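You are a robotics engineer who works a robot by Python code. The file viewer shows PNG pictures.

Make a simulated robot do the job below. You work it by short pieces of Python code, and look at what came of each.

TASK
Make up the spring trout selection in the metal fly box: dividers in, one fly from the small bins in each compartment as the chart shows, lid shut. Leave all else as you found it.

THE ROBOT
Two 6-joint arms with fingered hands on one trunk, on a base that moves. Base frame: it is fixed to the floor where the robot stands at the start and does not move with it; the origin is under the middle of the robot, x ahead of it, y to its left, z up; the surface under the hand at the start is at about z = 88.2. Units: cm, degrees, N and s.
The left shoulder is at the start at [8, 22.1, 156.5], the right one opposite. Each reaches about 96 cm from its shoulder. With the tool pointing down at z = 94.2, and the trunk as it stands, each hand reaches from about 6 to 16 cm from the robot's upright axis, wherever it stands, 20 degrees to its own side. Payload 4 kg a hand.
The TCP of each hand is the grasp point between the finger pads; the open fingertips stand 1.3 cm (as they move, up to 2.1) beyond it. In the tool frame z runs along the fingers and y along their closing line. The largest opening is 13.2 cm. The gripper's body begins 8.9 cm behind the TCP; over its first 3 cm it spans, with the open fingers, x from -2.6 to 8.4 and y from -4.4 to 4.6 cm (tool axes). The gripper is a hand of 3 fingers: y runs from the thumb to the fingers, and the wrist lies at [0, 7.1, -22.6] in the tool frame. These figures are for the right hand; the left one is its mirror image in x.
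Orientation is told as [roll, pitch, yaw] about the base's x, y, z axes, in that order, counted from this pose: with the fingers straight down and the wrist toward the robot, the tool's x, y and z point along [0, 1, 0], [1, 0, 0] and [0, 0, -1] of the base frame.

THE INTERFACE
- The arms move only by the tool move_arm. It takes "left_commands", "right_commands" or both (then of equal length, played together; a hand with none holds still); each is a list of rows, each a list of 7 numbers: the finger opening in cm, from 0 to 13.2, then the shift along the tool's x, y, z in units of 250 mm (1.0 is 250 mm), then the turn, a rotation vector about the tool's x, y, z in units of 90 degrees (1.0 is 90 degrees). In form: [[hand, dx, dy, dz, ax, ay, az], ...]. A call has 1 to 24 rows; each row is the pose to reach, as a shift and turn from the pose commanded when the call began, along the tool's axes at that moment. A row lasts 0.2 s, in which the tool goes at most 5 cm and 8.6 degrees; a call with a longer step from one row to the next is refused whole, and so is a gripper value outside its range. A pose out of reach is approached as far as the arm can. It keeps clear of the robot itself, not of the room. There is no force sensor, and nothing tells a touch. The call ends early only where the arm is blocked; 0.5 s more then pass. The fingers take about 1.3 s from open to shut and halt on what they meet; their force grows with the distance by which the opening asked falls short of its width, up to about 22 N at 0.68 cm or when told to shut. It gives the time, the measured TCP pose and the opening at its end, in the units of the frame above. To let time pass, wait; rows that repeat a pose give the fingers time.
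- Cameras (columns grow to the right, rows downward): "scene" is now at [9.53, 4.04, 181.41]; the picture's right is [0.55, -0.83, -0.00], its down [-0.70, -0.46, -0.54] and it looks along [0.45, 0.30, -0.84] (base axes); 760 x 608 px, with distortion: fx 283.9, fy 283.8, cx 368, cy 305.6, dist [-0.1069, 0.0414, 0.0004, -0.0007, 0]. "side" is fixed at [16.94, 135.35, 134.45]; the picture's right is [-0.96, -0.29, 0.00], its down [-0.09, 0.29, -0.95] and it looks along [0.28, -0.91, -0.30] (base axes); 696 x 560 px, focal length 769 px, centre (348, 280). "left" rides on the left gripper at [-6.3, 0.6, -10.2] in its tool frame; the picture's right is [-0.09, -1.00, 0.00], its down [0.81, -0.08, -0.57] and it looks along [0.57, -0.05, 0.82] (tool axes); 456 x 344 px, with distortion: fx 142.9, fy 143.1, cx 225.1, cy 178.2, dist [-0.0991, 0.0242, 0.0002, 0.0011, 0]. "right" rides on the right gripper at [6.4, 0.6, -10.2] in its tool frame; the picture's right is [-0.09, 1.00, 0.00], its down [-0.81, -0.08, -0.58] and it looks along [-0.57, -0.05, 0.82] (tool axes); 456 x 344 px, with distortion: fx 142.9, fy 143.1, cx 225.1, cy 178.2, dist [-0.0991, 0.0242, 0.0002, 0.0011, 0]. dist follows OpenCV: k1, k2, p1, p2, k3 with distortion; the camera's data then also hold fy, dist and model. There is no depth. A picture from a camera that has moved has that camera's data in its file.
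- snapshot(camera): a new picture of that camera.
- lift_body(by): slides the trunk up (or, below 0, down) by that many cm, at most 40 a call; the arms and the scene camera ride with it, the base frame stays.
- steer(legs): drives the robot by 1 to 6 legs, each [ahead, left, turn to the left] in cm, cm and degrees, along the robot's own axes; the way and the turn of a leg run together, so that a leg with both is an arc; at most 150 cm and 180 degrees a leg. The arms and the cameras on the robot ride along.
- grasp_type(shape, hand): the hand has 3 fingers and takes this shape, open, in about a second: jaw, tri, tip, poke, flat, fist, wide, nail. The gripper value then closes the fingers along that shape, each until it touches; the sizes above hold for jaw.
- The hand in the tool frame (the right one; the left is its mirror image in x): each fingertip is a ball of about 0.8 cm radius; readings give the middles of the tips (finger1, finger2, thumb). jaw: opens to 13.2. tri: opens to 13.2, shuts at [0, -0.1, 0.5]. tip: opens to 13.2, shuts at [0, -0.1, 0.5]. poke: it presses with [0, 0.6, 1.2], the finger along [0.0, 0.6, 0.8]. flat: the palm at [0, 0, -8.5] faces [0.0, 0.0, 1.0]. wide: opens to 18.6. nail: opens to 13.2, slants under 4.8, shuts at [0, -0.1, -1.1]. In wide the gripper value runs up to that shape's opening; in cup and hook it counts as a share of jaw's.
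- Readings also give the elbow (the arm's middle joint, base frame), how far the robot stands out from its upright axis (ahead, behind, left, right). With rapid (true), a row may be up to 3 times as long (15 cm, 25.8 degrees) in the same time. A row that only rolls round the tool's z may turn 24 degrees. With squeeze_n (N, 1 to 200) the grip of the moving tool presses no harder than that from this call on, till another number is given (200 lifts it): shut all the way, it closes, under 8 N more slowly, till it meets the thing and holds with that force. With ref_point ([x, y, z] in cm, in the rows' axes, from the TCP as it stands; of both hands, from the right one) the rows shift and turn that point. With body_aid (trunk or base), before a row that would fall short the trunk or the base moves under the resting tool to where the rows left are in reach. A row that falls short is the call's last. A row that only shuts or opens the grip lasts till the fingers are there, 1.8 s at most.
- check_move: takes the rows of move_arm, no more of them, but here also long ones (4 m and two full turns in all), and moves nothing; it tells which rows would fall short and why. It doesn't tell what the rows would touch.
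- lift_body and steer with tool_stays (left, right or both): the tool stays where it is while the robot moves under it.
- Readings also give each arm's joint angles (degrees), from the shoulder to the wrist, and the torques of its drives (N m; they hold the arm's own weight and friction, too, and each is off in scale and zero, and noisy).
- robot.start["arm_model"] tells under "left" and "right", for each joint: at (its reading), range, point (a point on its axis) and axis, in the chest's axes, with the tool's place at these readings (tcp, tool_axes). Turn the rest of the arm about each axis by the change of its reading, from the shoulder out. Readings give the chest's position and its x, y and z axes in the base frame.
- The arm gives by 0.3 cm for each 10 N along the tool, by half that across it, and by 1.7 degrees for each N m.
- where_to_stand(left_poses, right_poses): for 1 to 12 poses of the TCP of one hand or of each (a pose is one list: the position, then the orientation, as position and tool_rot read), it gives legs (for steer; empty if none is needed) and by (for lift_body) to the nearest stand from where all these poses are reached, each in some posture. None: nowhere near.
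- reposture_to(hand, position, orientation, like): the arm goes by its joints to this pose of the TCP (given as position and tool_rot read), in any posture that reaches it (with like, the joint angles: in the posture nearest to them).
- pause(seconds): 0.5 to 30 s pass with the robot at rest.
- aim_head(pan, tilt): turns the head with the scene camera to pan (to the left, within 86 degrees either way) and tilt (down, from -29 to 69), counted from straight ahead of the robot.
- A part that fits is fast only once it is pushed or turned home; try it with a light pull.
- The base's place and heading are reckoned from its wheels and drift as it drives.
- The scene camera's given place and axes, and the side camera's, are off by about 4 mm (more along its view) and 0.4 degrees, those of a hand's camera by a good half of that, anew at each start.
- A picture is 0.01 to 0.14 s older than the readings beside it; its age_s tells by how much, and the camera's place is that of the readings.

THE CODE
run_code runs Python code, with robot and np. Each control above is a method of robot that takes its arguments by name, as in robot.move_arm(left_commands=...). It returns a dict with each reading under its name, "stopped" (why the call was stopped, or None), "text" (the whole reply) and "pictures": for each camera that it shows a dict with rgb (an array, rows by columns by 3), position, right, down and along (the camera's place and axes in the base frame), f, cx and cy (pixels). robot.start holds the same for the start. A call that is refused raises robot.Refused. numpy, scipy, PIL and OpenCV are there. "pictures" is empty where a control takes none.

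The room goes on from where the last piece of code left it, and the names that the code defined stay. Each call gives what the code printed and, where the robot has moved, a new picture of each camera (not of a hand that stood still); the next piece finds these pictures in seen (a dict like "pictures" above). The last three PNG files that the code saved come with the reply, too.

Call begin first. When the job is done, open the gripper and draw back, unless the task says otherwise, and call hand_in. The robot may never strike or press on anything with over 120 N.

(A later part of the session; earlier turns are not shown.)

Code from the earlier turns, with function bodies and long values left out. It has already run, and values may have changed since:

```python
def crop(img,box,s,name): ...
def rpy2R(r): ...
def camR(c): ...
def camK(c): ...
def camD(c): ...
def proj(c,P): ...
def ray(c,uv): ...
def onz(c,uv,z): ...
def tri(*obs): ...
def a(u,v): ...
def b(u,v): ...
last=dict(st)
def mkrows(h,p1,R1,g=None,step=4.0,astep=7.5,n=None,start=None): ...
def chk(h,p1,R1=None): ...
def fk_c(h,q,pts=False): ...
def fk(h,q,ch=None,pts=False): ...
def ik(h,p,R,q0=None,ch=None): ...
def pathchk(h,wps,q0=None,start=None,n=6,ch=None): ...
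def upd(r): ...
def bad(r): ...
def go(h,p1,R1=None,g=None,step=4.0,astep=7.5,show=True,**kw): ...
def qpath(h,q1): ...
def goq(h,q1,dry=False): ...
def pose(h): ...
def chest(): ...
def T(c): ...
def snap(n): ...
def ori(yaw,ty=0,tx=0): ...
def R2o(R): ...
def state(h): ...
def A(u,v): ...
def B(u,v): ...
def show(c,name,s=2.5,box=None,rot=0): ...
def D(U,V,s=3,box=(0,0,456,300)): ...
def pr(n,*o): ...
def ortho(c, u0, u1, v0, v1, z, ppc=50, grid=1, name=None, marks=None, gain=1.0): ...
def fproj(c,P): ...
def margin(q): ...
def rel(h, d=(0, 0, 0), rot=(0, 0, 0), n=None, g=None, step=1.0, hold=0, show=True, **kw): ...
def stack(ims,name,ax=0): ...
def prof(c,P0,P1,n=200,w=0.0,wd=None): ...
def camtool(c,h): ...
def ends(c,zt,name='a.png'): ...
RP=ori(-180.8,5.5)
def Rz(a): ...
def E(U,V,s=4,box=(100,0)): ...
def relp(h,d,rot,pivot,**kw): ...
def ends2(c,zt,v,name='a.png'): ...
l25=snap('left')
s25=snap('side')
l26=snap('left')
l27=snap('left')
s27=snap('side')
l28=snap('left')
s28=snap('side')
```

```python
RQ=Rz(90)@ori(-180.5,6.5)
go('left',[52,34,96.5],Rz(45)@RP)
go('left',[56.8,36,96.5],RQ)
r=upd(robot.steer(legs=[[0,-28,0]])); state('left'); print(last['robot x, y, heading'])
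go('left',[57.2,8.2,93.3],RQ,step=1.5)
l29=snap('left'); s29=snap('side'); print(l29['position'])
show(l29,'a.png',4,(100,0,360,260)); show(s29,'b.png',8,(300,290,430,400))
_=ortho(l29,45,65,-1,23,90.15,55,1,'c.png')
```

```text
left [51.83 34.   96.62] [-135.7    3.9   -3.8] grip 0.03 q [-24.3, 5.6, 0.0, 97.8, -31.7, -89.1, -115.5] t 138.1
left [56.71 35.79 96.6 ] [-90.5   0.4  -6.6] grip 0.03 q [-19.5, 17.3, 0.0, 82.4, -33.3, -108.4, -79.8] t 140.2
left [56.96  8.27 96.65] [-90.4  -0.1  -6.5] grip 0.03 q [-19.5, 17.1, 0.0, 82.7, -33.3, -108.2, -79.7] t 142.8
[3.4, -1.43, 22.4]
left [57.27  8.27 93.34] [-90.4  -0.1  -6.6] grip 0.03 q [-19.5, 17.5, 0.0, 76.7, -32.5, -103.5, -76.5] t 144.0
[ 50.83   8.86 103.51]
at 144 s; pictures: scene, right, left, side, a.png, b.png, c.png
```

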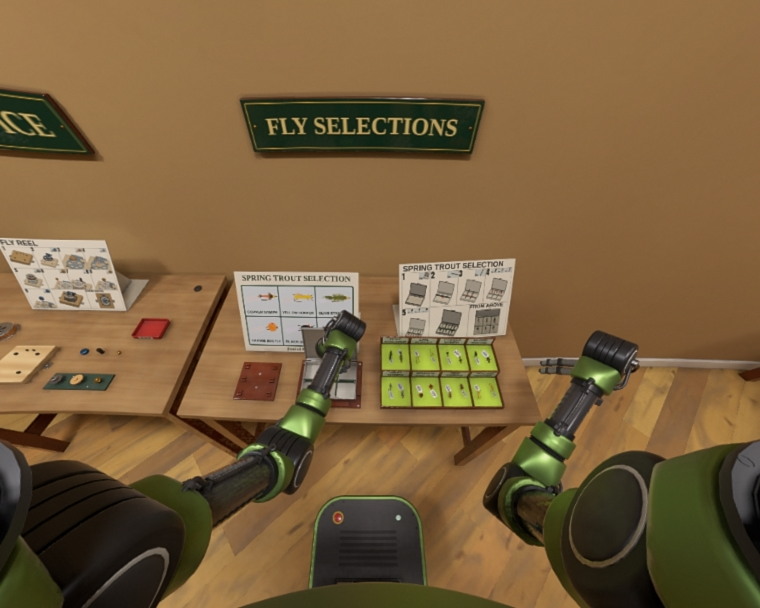

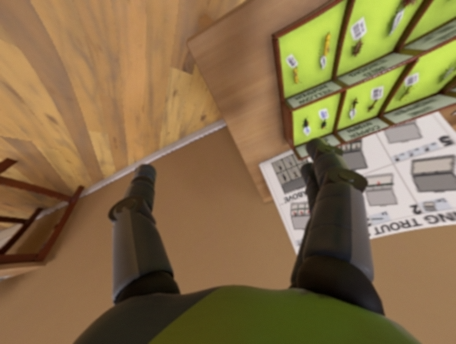

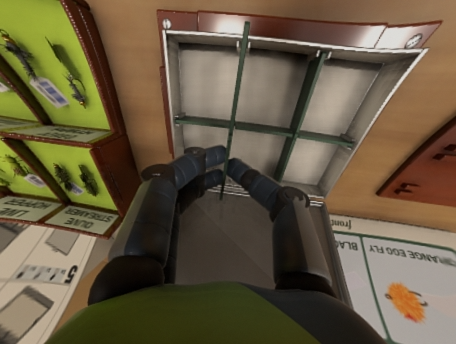

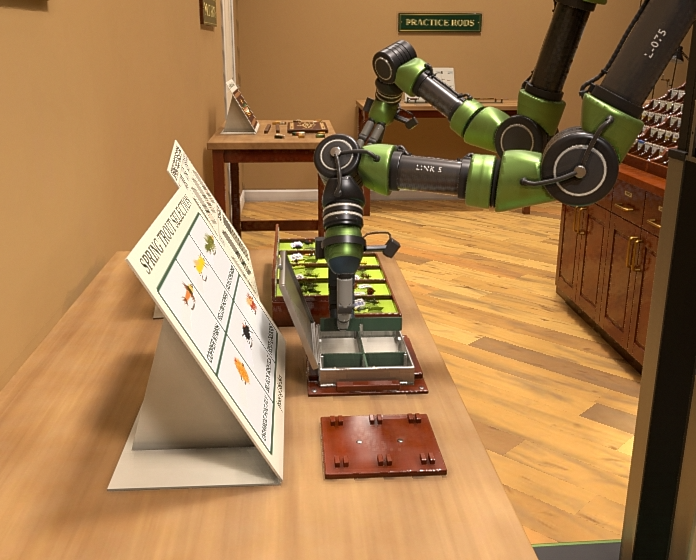

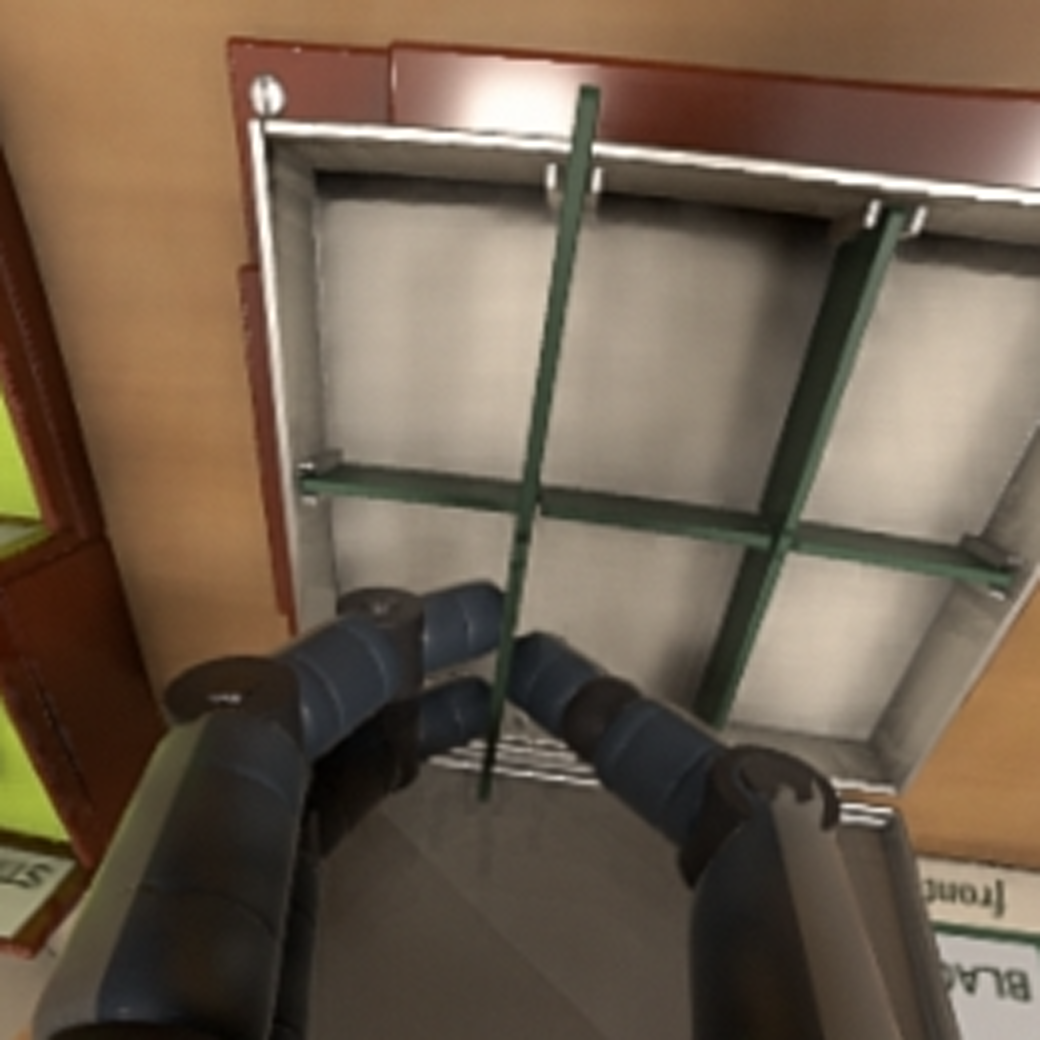

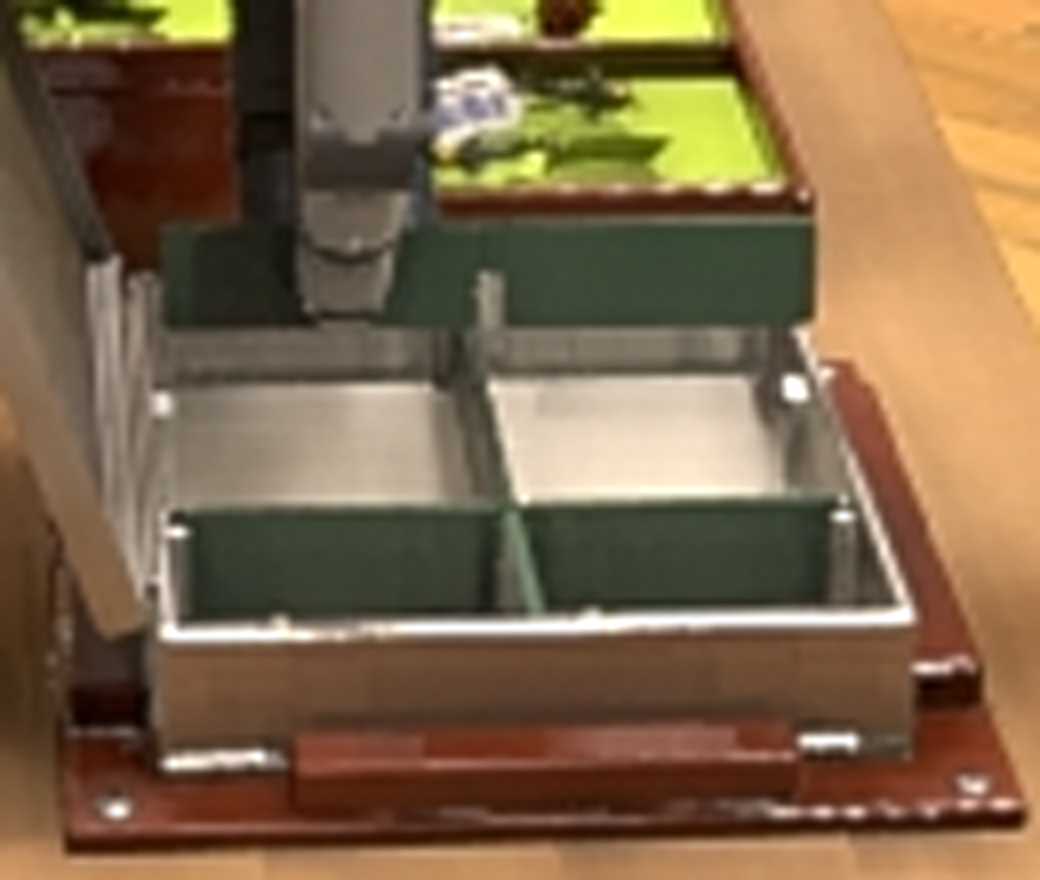

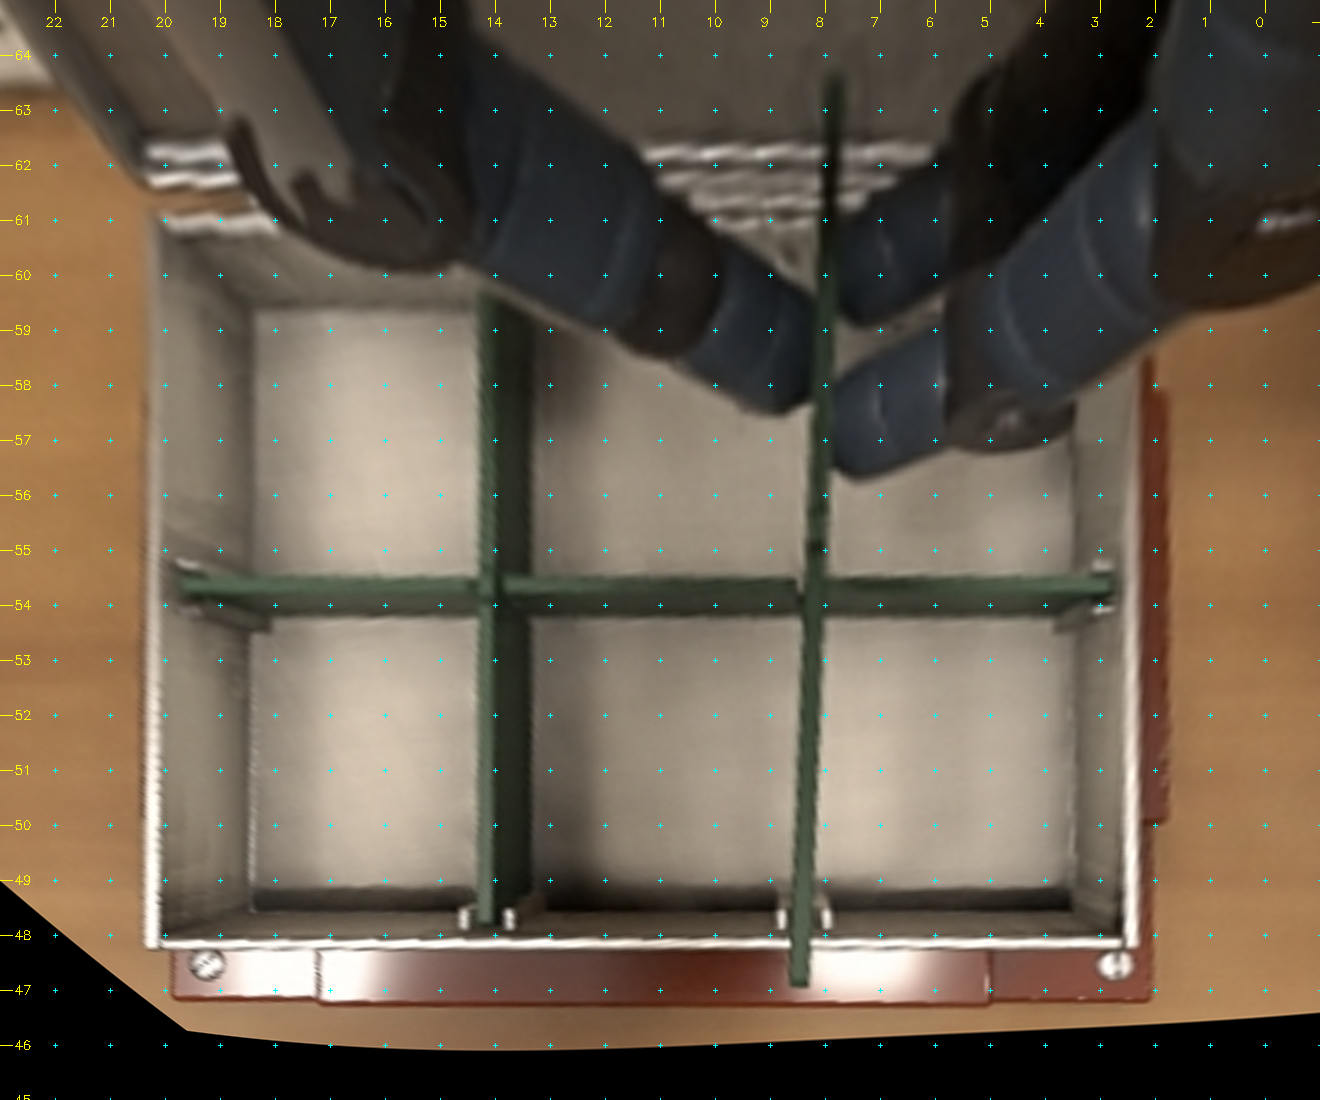

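```python
for z in [93.4,93.5,93.6,93.7]:
    n_,f_=onz(l29,E(590,87),z),onz(l29,E(484,801),z); print(z,n_,f_,np.linalg.norm(n_-f_),np.degrees(np.arctan2(*(f_-n_)[[1,0]])))
print('ribs',onz(l29,E(552,177),89.8),onz(l29,E(597,181),89.8))
z=93.55; n_,f_=onz(l29,E(590,87),z),onz(l29,E(484,801),z); m=(n_+f_)/2
relp('left',(54.38-m[0],8.37-m[1],-0.4),(1.6,0,2.15),m,n=4,hold=1)
l30=snap('left'); s30=snap('side'); print(l30['position'])
ends2(l30,l30['position'][2]-9.96,8.5); show(s30,'b.png',8,(300,290,430,400))
```

```text
93.4 [47.98  8.56 93.4 ] [60.51  8.11 93.4 ] 12.545178091216856 -2.083859270222926
93.5 [48.01  8.57 93.5 ] [60.42  8.11 93.5 ] 12.421091265388803 -2.083859270222929
93.6 [48.03  8.57 93.6 ] [60.32  8.12 93.6 ] 12.297004439560752 -2.0838592702229324
93.7 [48.06  8.57 93.7 ] [60.23  8.13 93.7 ] 12.172917613732686 -2.0838592702229297
ribs [48.24  7.96 89.8 ] [48.23  8.8  89.8 ]
left [57.52  8.38 93.04] [-88.4  -0.1  -5.2] grip 0.03 q [-19.9, 18.5, 0.0, 74.4, -33.4, -104.1, -74.3] t 145.2
[ 50.99   8.62 103.19]
at 145 s; pictures: scene, left, side, a.png, b.png
```

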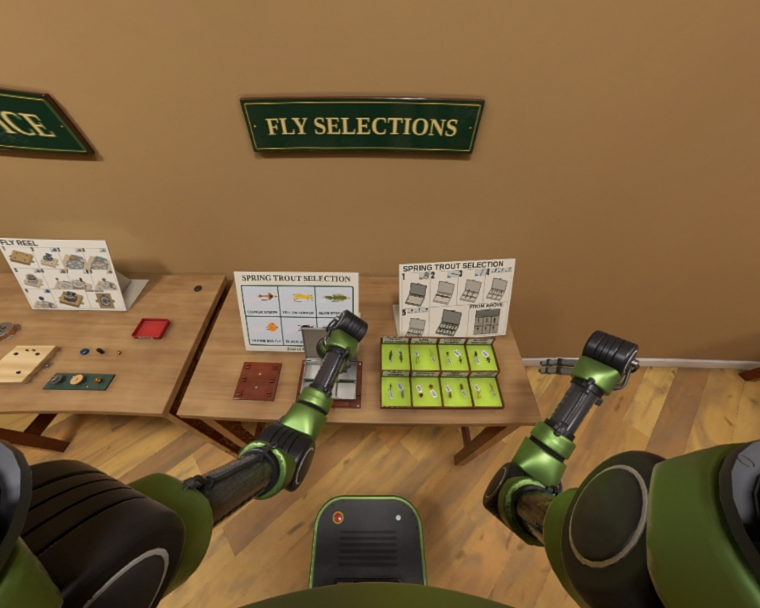

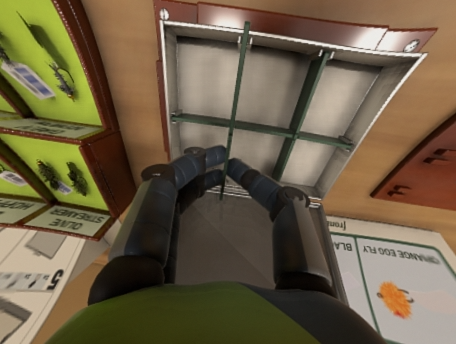

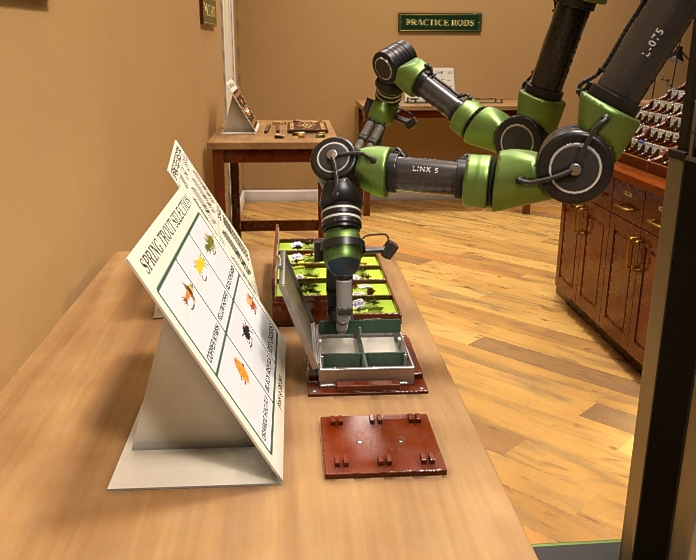

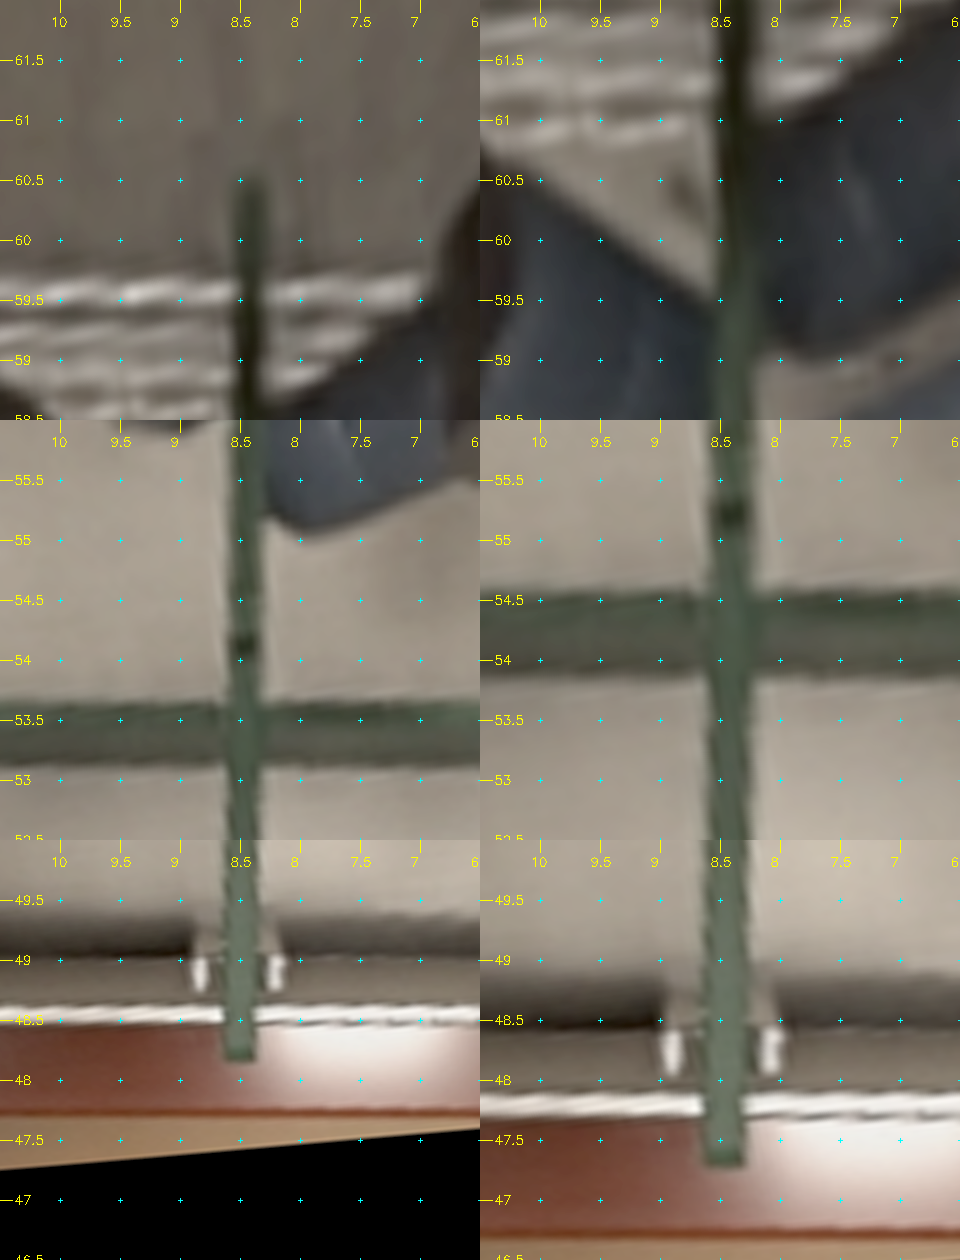

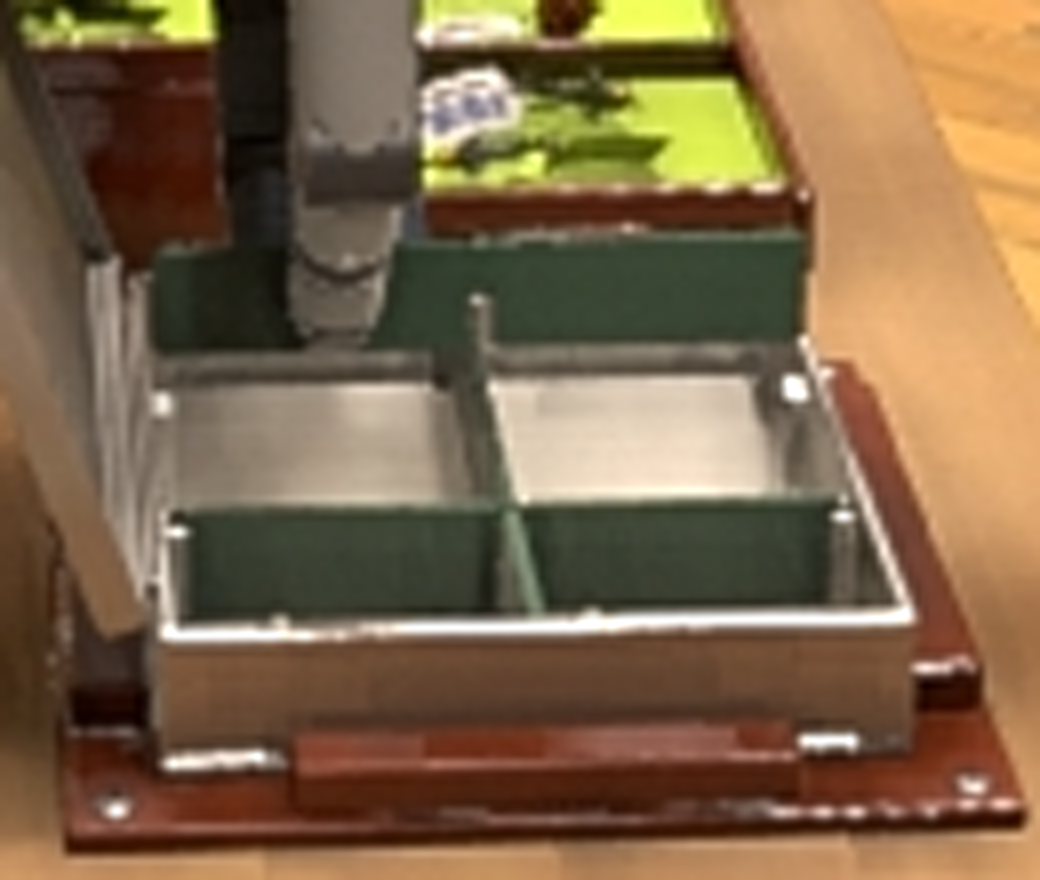

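```python
rel('left',(-0.03,0.0,-0.6),n=4,hold=1)
l31=snap('left'); ends2(l31,l31['position'][2]-10.12,8.5)
rel('left',(0,0,-1.1),n=6,hold=1); print(last['left_joint torques'])
l32=snap('left'); s32=snap('side')
show(l32,'c.png',4,(100,0,360,260)); show(s32,'b.png',8,(300,290,430,400))
```

```text
left [57.33  8.52 92.33] [-88.3  -0.2  -5.2] grip 0.03 q [-19.8, 18.4, 0.0, 73.3, -33.3, -103.2, -73.6] t 146.6
left [57.33  8.38 91.06] [-88.3  -0.2  -5.2] grip 0.03 q [-19.9, 18.6, 0.0, 71.3, -33.0, -101.6, -72.5] t 148.2
[-0.86, 15.96, 0.35, 6.26, -0.34, -0.13, 0.12]
at 148 s; pictures: scene, left, side, a.png, c.png, b.png
```

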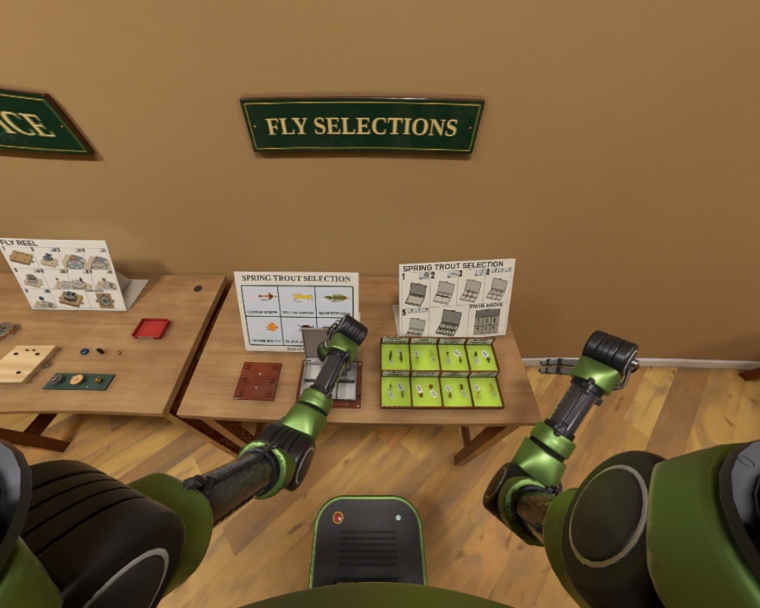

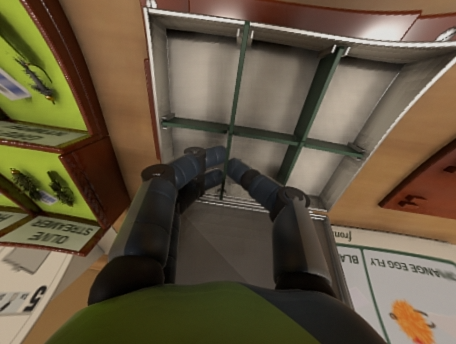

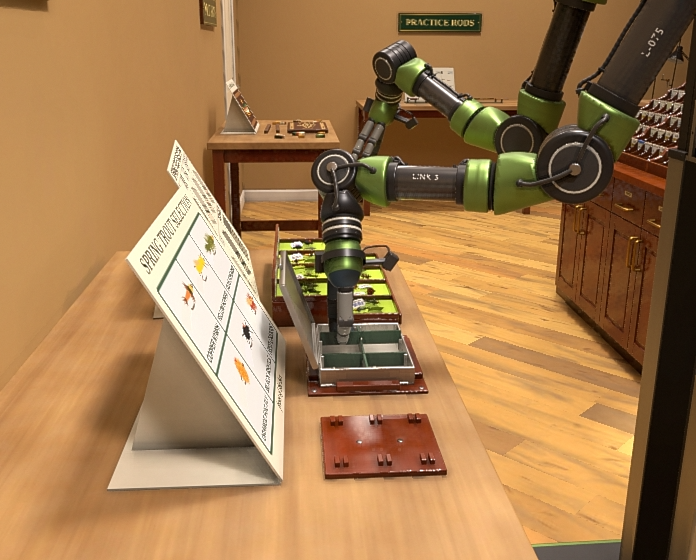

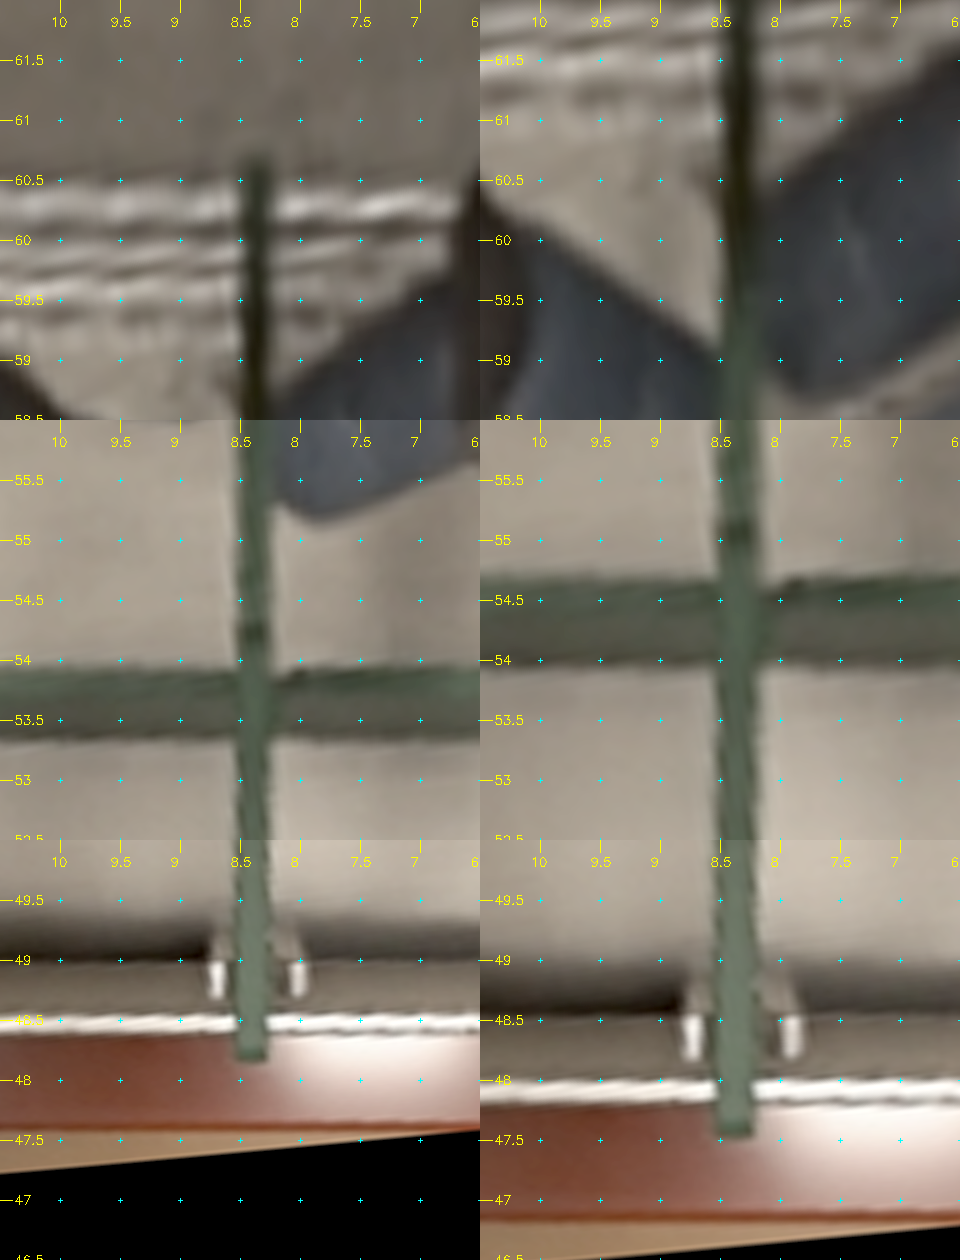

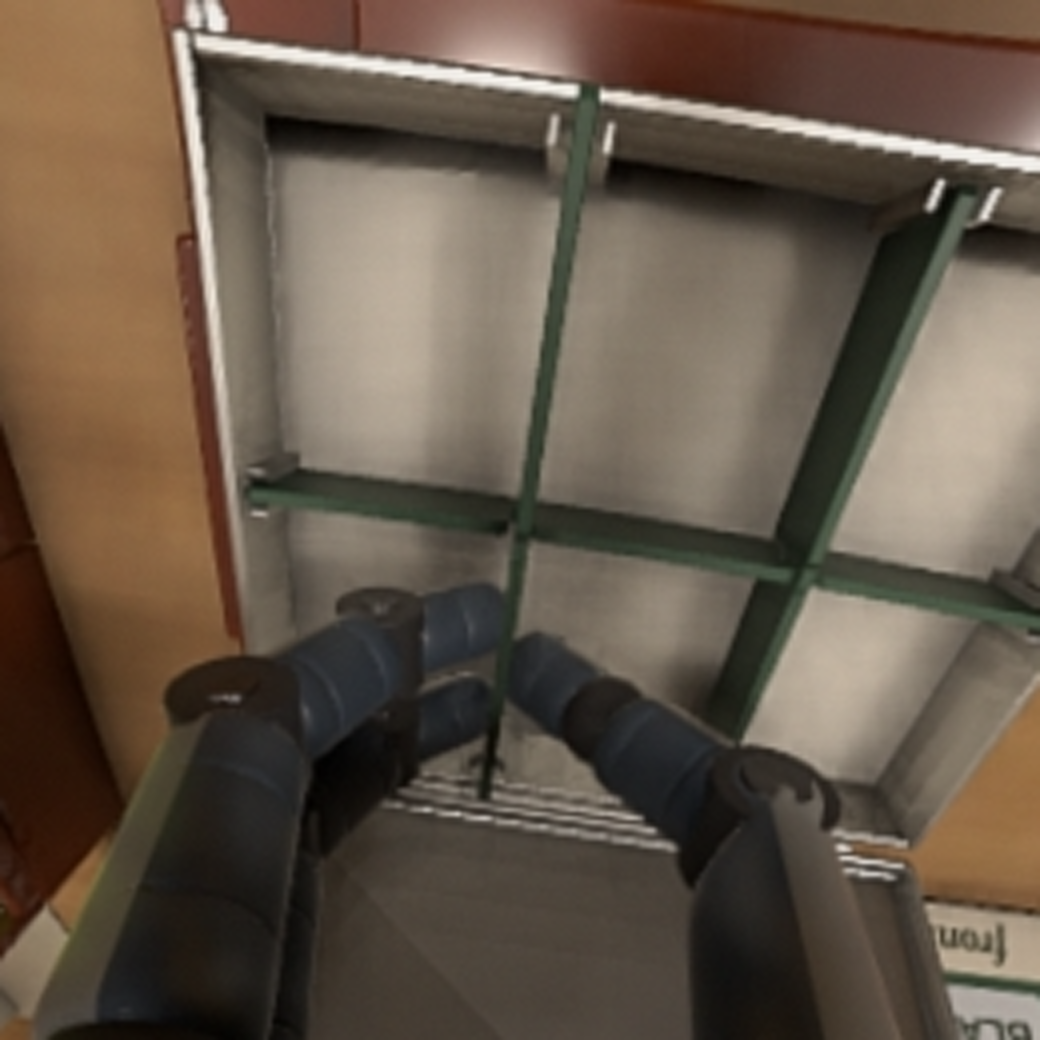

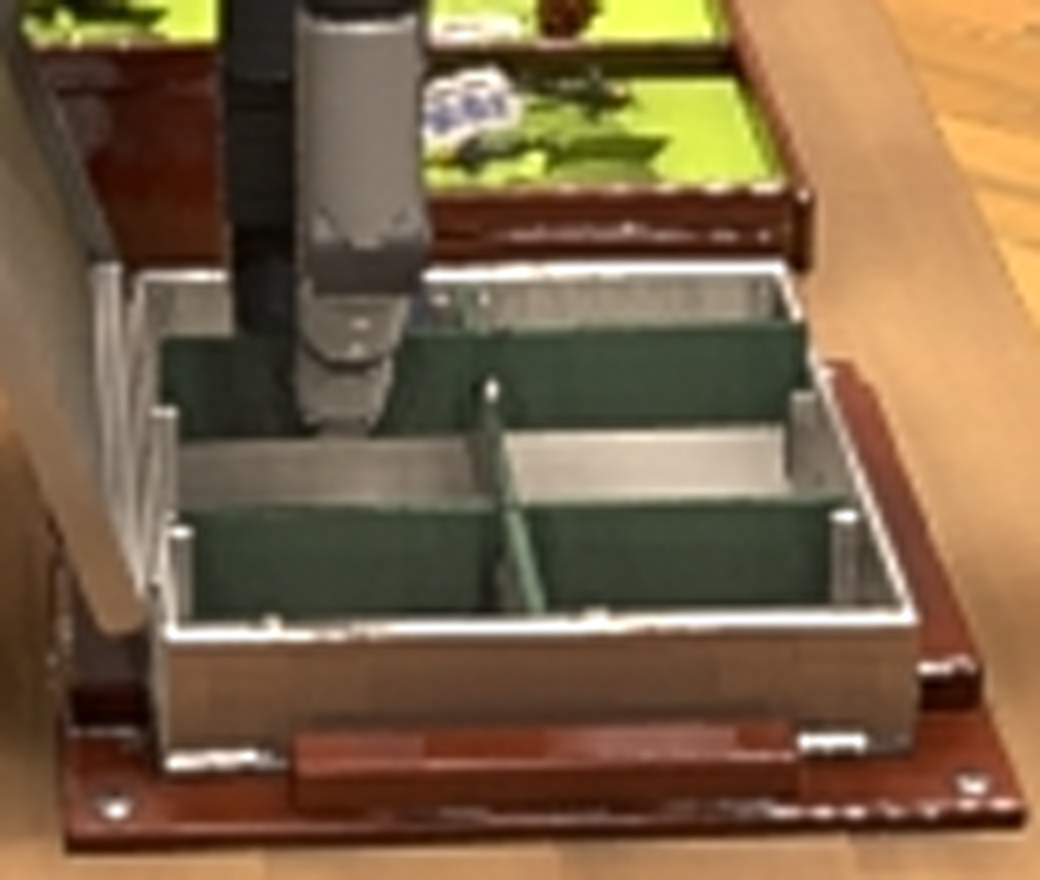

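```python
for i,d in enumerate([0.7,0.4,0.3,0.2,0.2]):
    rel('left',(0.04 if i==0 else 0,0,-d),n=4,hold=1); print(last['left_joint torques'])
    if last['left_joint torques'][1]<13.7: break
l33=snap('left'); s33=snap('side')
show(l33,'a.png',4,(100,0,360,260)); show(s33,'b.png',8,(300,290,430,400))
```

```text
left [57.51  8.38 90.44] [-88.3  -0.2  -5.2] grip 0.03 q [-19.9, 18.8, 0.0, 69.8, -32.9, -100.6, -71.8] t 149.4
[-0.88, 16.06, 0.21, 6.41, -0.26, -0.14, 0.12]
left [57.29  8.5  90.07] [-88.3  -0.2  -5.2] grip 0.02 q [-19.8, 18.9, 0.0, 69.0, -32.9, -100.0, -71.5] t 150.5
[-0.93, 15.67, 0.23, 6.03, -0.34, -0.13, 0.1]
left [57.4   8.44 89.83] [-88.3  -0.3  -5.2] grip 0.03 q [-19.8, 19.0, 0.0, 68.5, -32.8, -99.6, -71.3] t 151.5
[-0.68, 14.72, 0.21, 5.22, -0.17, -0.01, 0.09]
left [57.42  8.43 89.78] [-88.3  -0.3  -5.2] grip 0.04 q [-19.8, 19.1, 0.0, 68.2, -32.8, -99.4, -71.2] t 152.6
[-0.67, 13.11, 0.39, 4.01, 0.05, 0.31, 0.26]
at 153 s; pictures: scene, left, side, a.png, b.png
```

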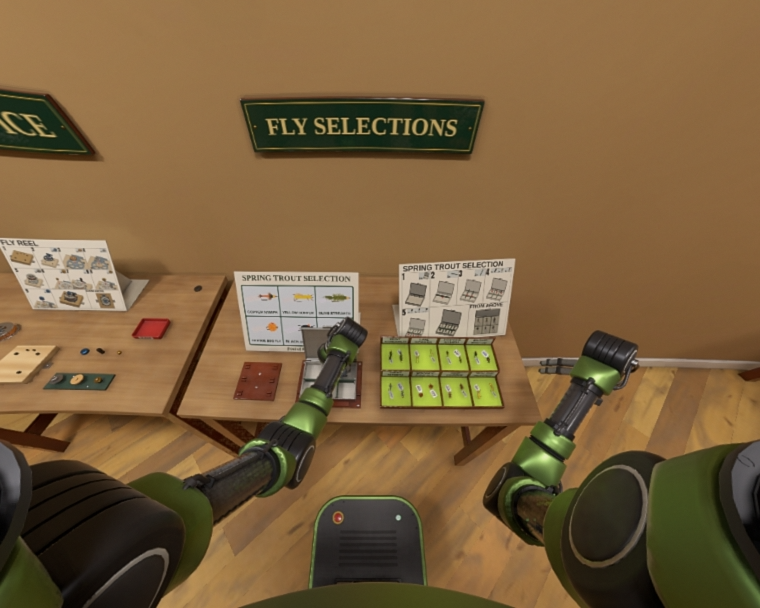

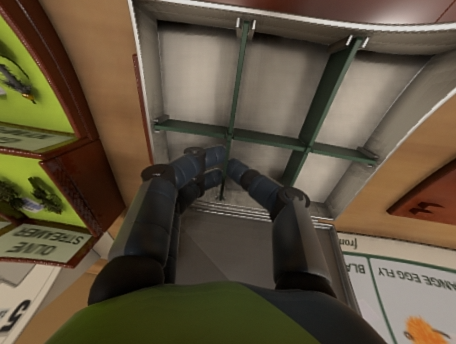

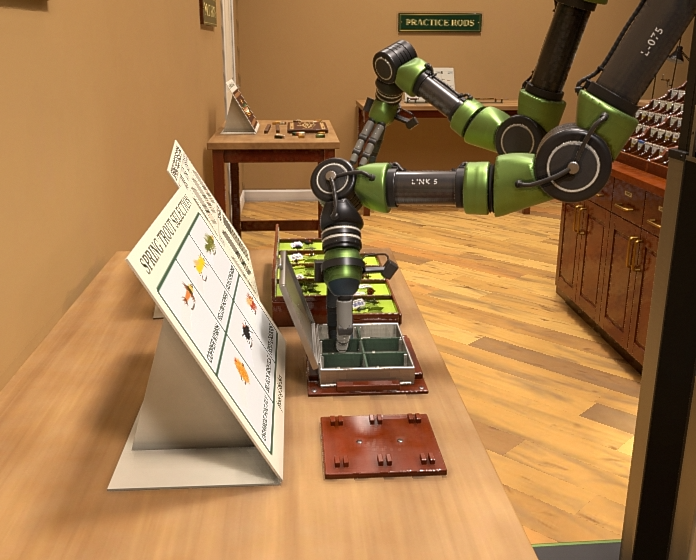

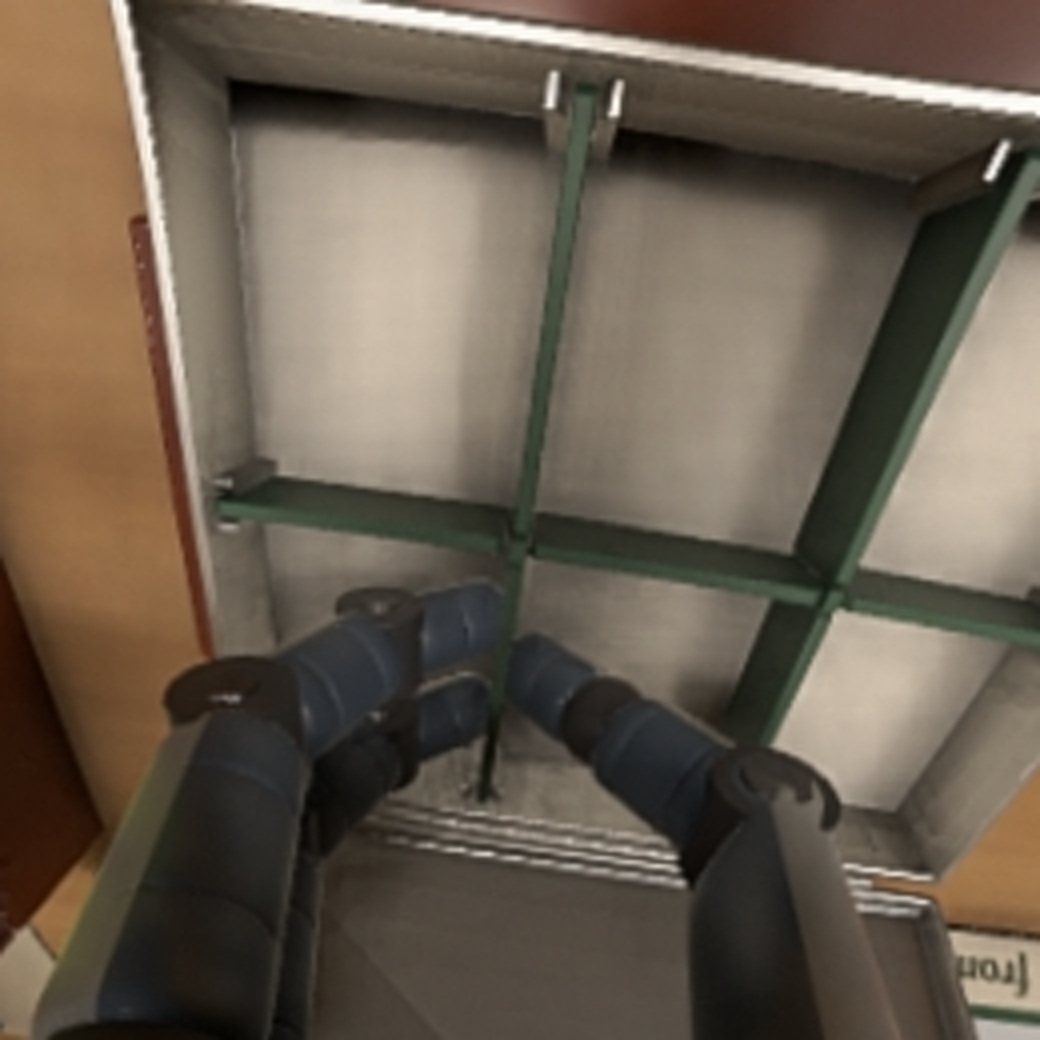

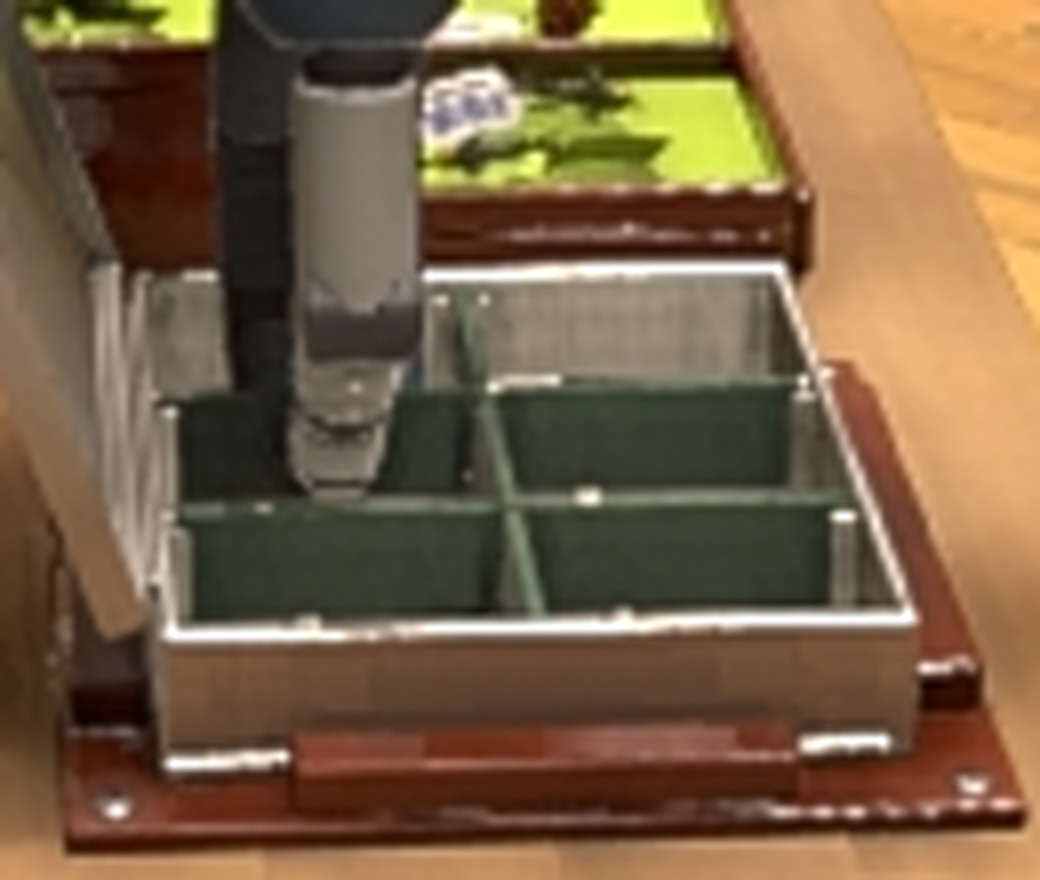

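```python
rel('left',(0,0,0.25),n=2)
rel('left',g=1.4,n=1,hold=2)
rel('left',(0,0,6.5),step=1.2)
go('left',[52,10,102],ori(-90,-12),g=3)
l34=snap('left'); _=ortho(l34,45,65,-1,23,89.8,50,1,'a.png')
c,C=chest(); print(c)
PS=[(62,-31,93),(62,-31,99),(62,-41,93),(62,-41,99),(51,-42,89),(51,-42,97),(62,-9,93),(57,17,89),(57,17,97),(51,17,89),(51,17,97),(51,5,97)]
for left in [-30,-36,-42]:
  for dz in [0]:
    ch=(c+[0,left,dz],C); ms=[]
    for P in PS:
        q,e=ik('left',np.array(P,float),ori(-90),q0=[0,15,0,70,-35,-90,-90],ch=ch)
        ms.append((round(margin(q)-10*e),round(q[3])))
    print(left,dz,ms)
```

```text
left [57.42  8.39 89.8 ] [-88.3  -0.3  -5.1] grip 0.04 q [-19.8, 19.2, 0.0, 68.2, -32.8, -99.5, -71.2] t 153.1
left [57.46  8.38 89.76] [-88.3  -0.2  -5.2] grip 1.44 q [-19.9, 19.0, 0.0, 68.3, -32.8, -99.5, -71.1] t 154.7
left [57.45  8.3  96.23] [-88.3  -0.2  -5.2] grip 1.44 q [-19.9, 18.4, 0.0, 80.1, -34.3, -108.8, -77.4] t 156.4
left [ 52.01  10.14 102.01] [-90.  -12.4   0.3] grip 3.0 q [-25.2, 5.0, 0.0, 105.8, -44.9, -112.1, -78.1] t 157.6
[  2.8   -2.43 152.61]
-30 0 [(16, 42), (6, 57), (-30, 12), (3, 28), (11, 41), (-14, 59), (21, 66), (36, 61), (34, 77), (44, 75), (33, 89), (22, 97)]
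-36 0 [(15, 53), (6, 66), (4, 29), (7, 49), (8, 57), (-19, 72), (25, 67), (27, 52), (39, 70), (43, 68), (38, 83), (28, 94)]
-42 0 [(16, 60), (8, 72), (15, 47), (6, 60), (8, 67), (-14, 81), (30, 66), (13, 38), (35, 60), (33, 58), (43, 74), (33, 89)]
at 158 s; pictures: scene, left, side, a.png
```

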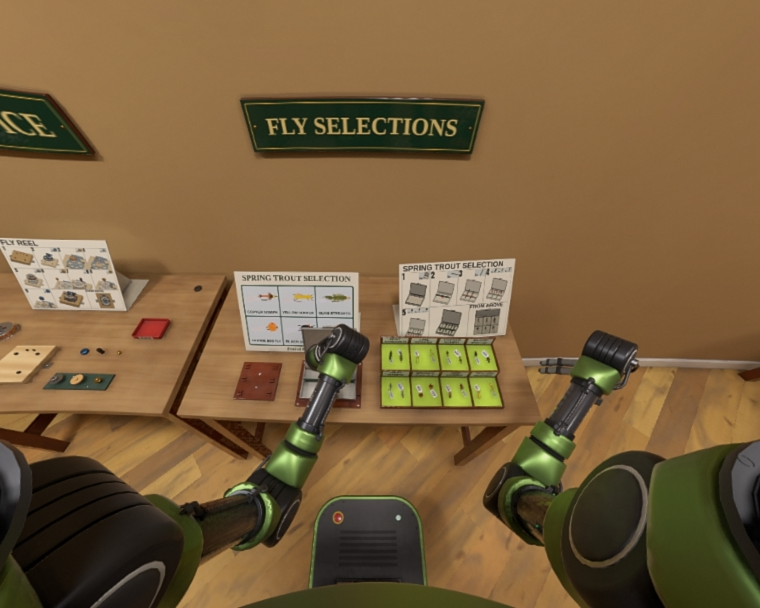

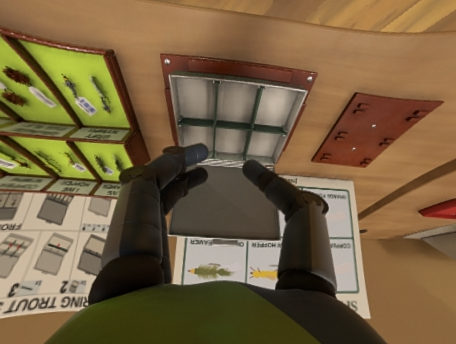

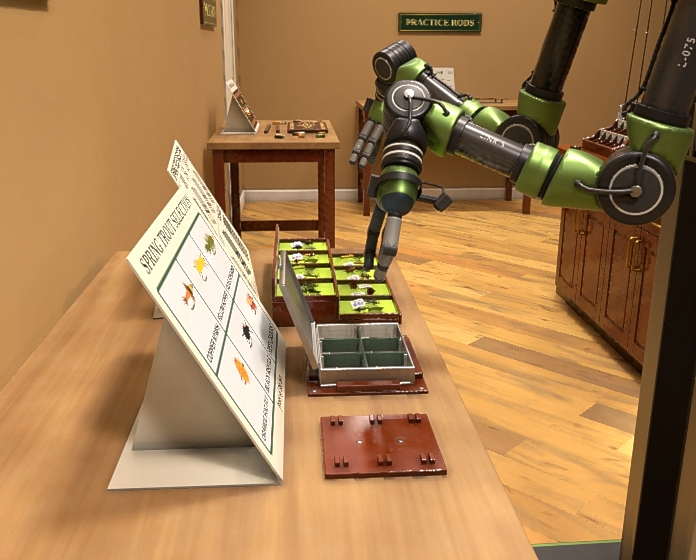

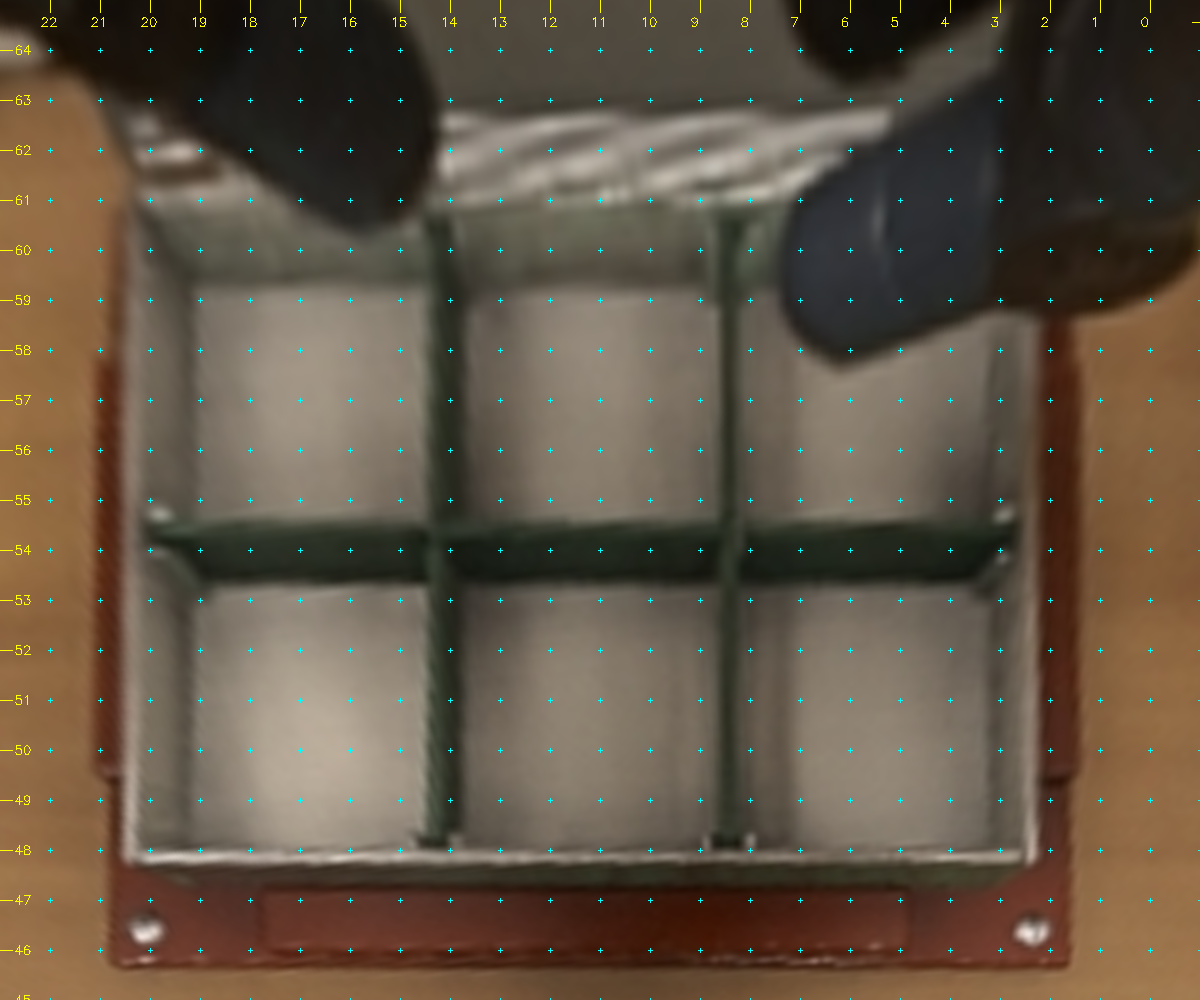

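```python
sd=snap('side')
for p in [(557,297),(656,378),(330,243),(600,215)]: print(p,onz(sd,p,0))
print(last['stands out'])
r=upd(robot.aim_head(pan=-75,tilt=40))
```

```text
(557, 297) [ -82.34 -268.74    0.  ]
(656, 378) [ -87.03 -162.22    0.  ]
(330, 243) [  34.07 -396.53    0.  ]
(600, 215) [-187.91 -467.04    0.  ]
[51.9, 29.0, 31.5, 64.1]
at 159 s; pictures: scene, side
```

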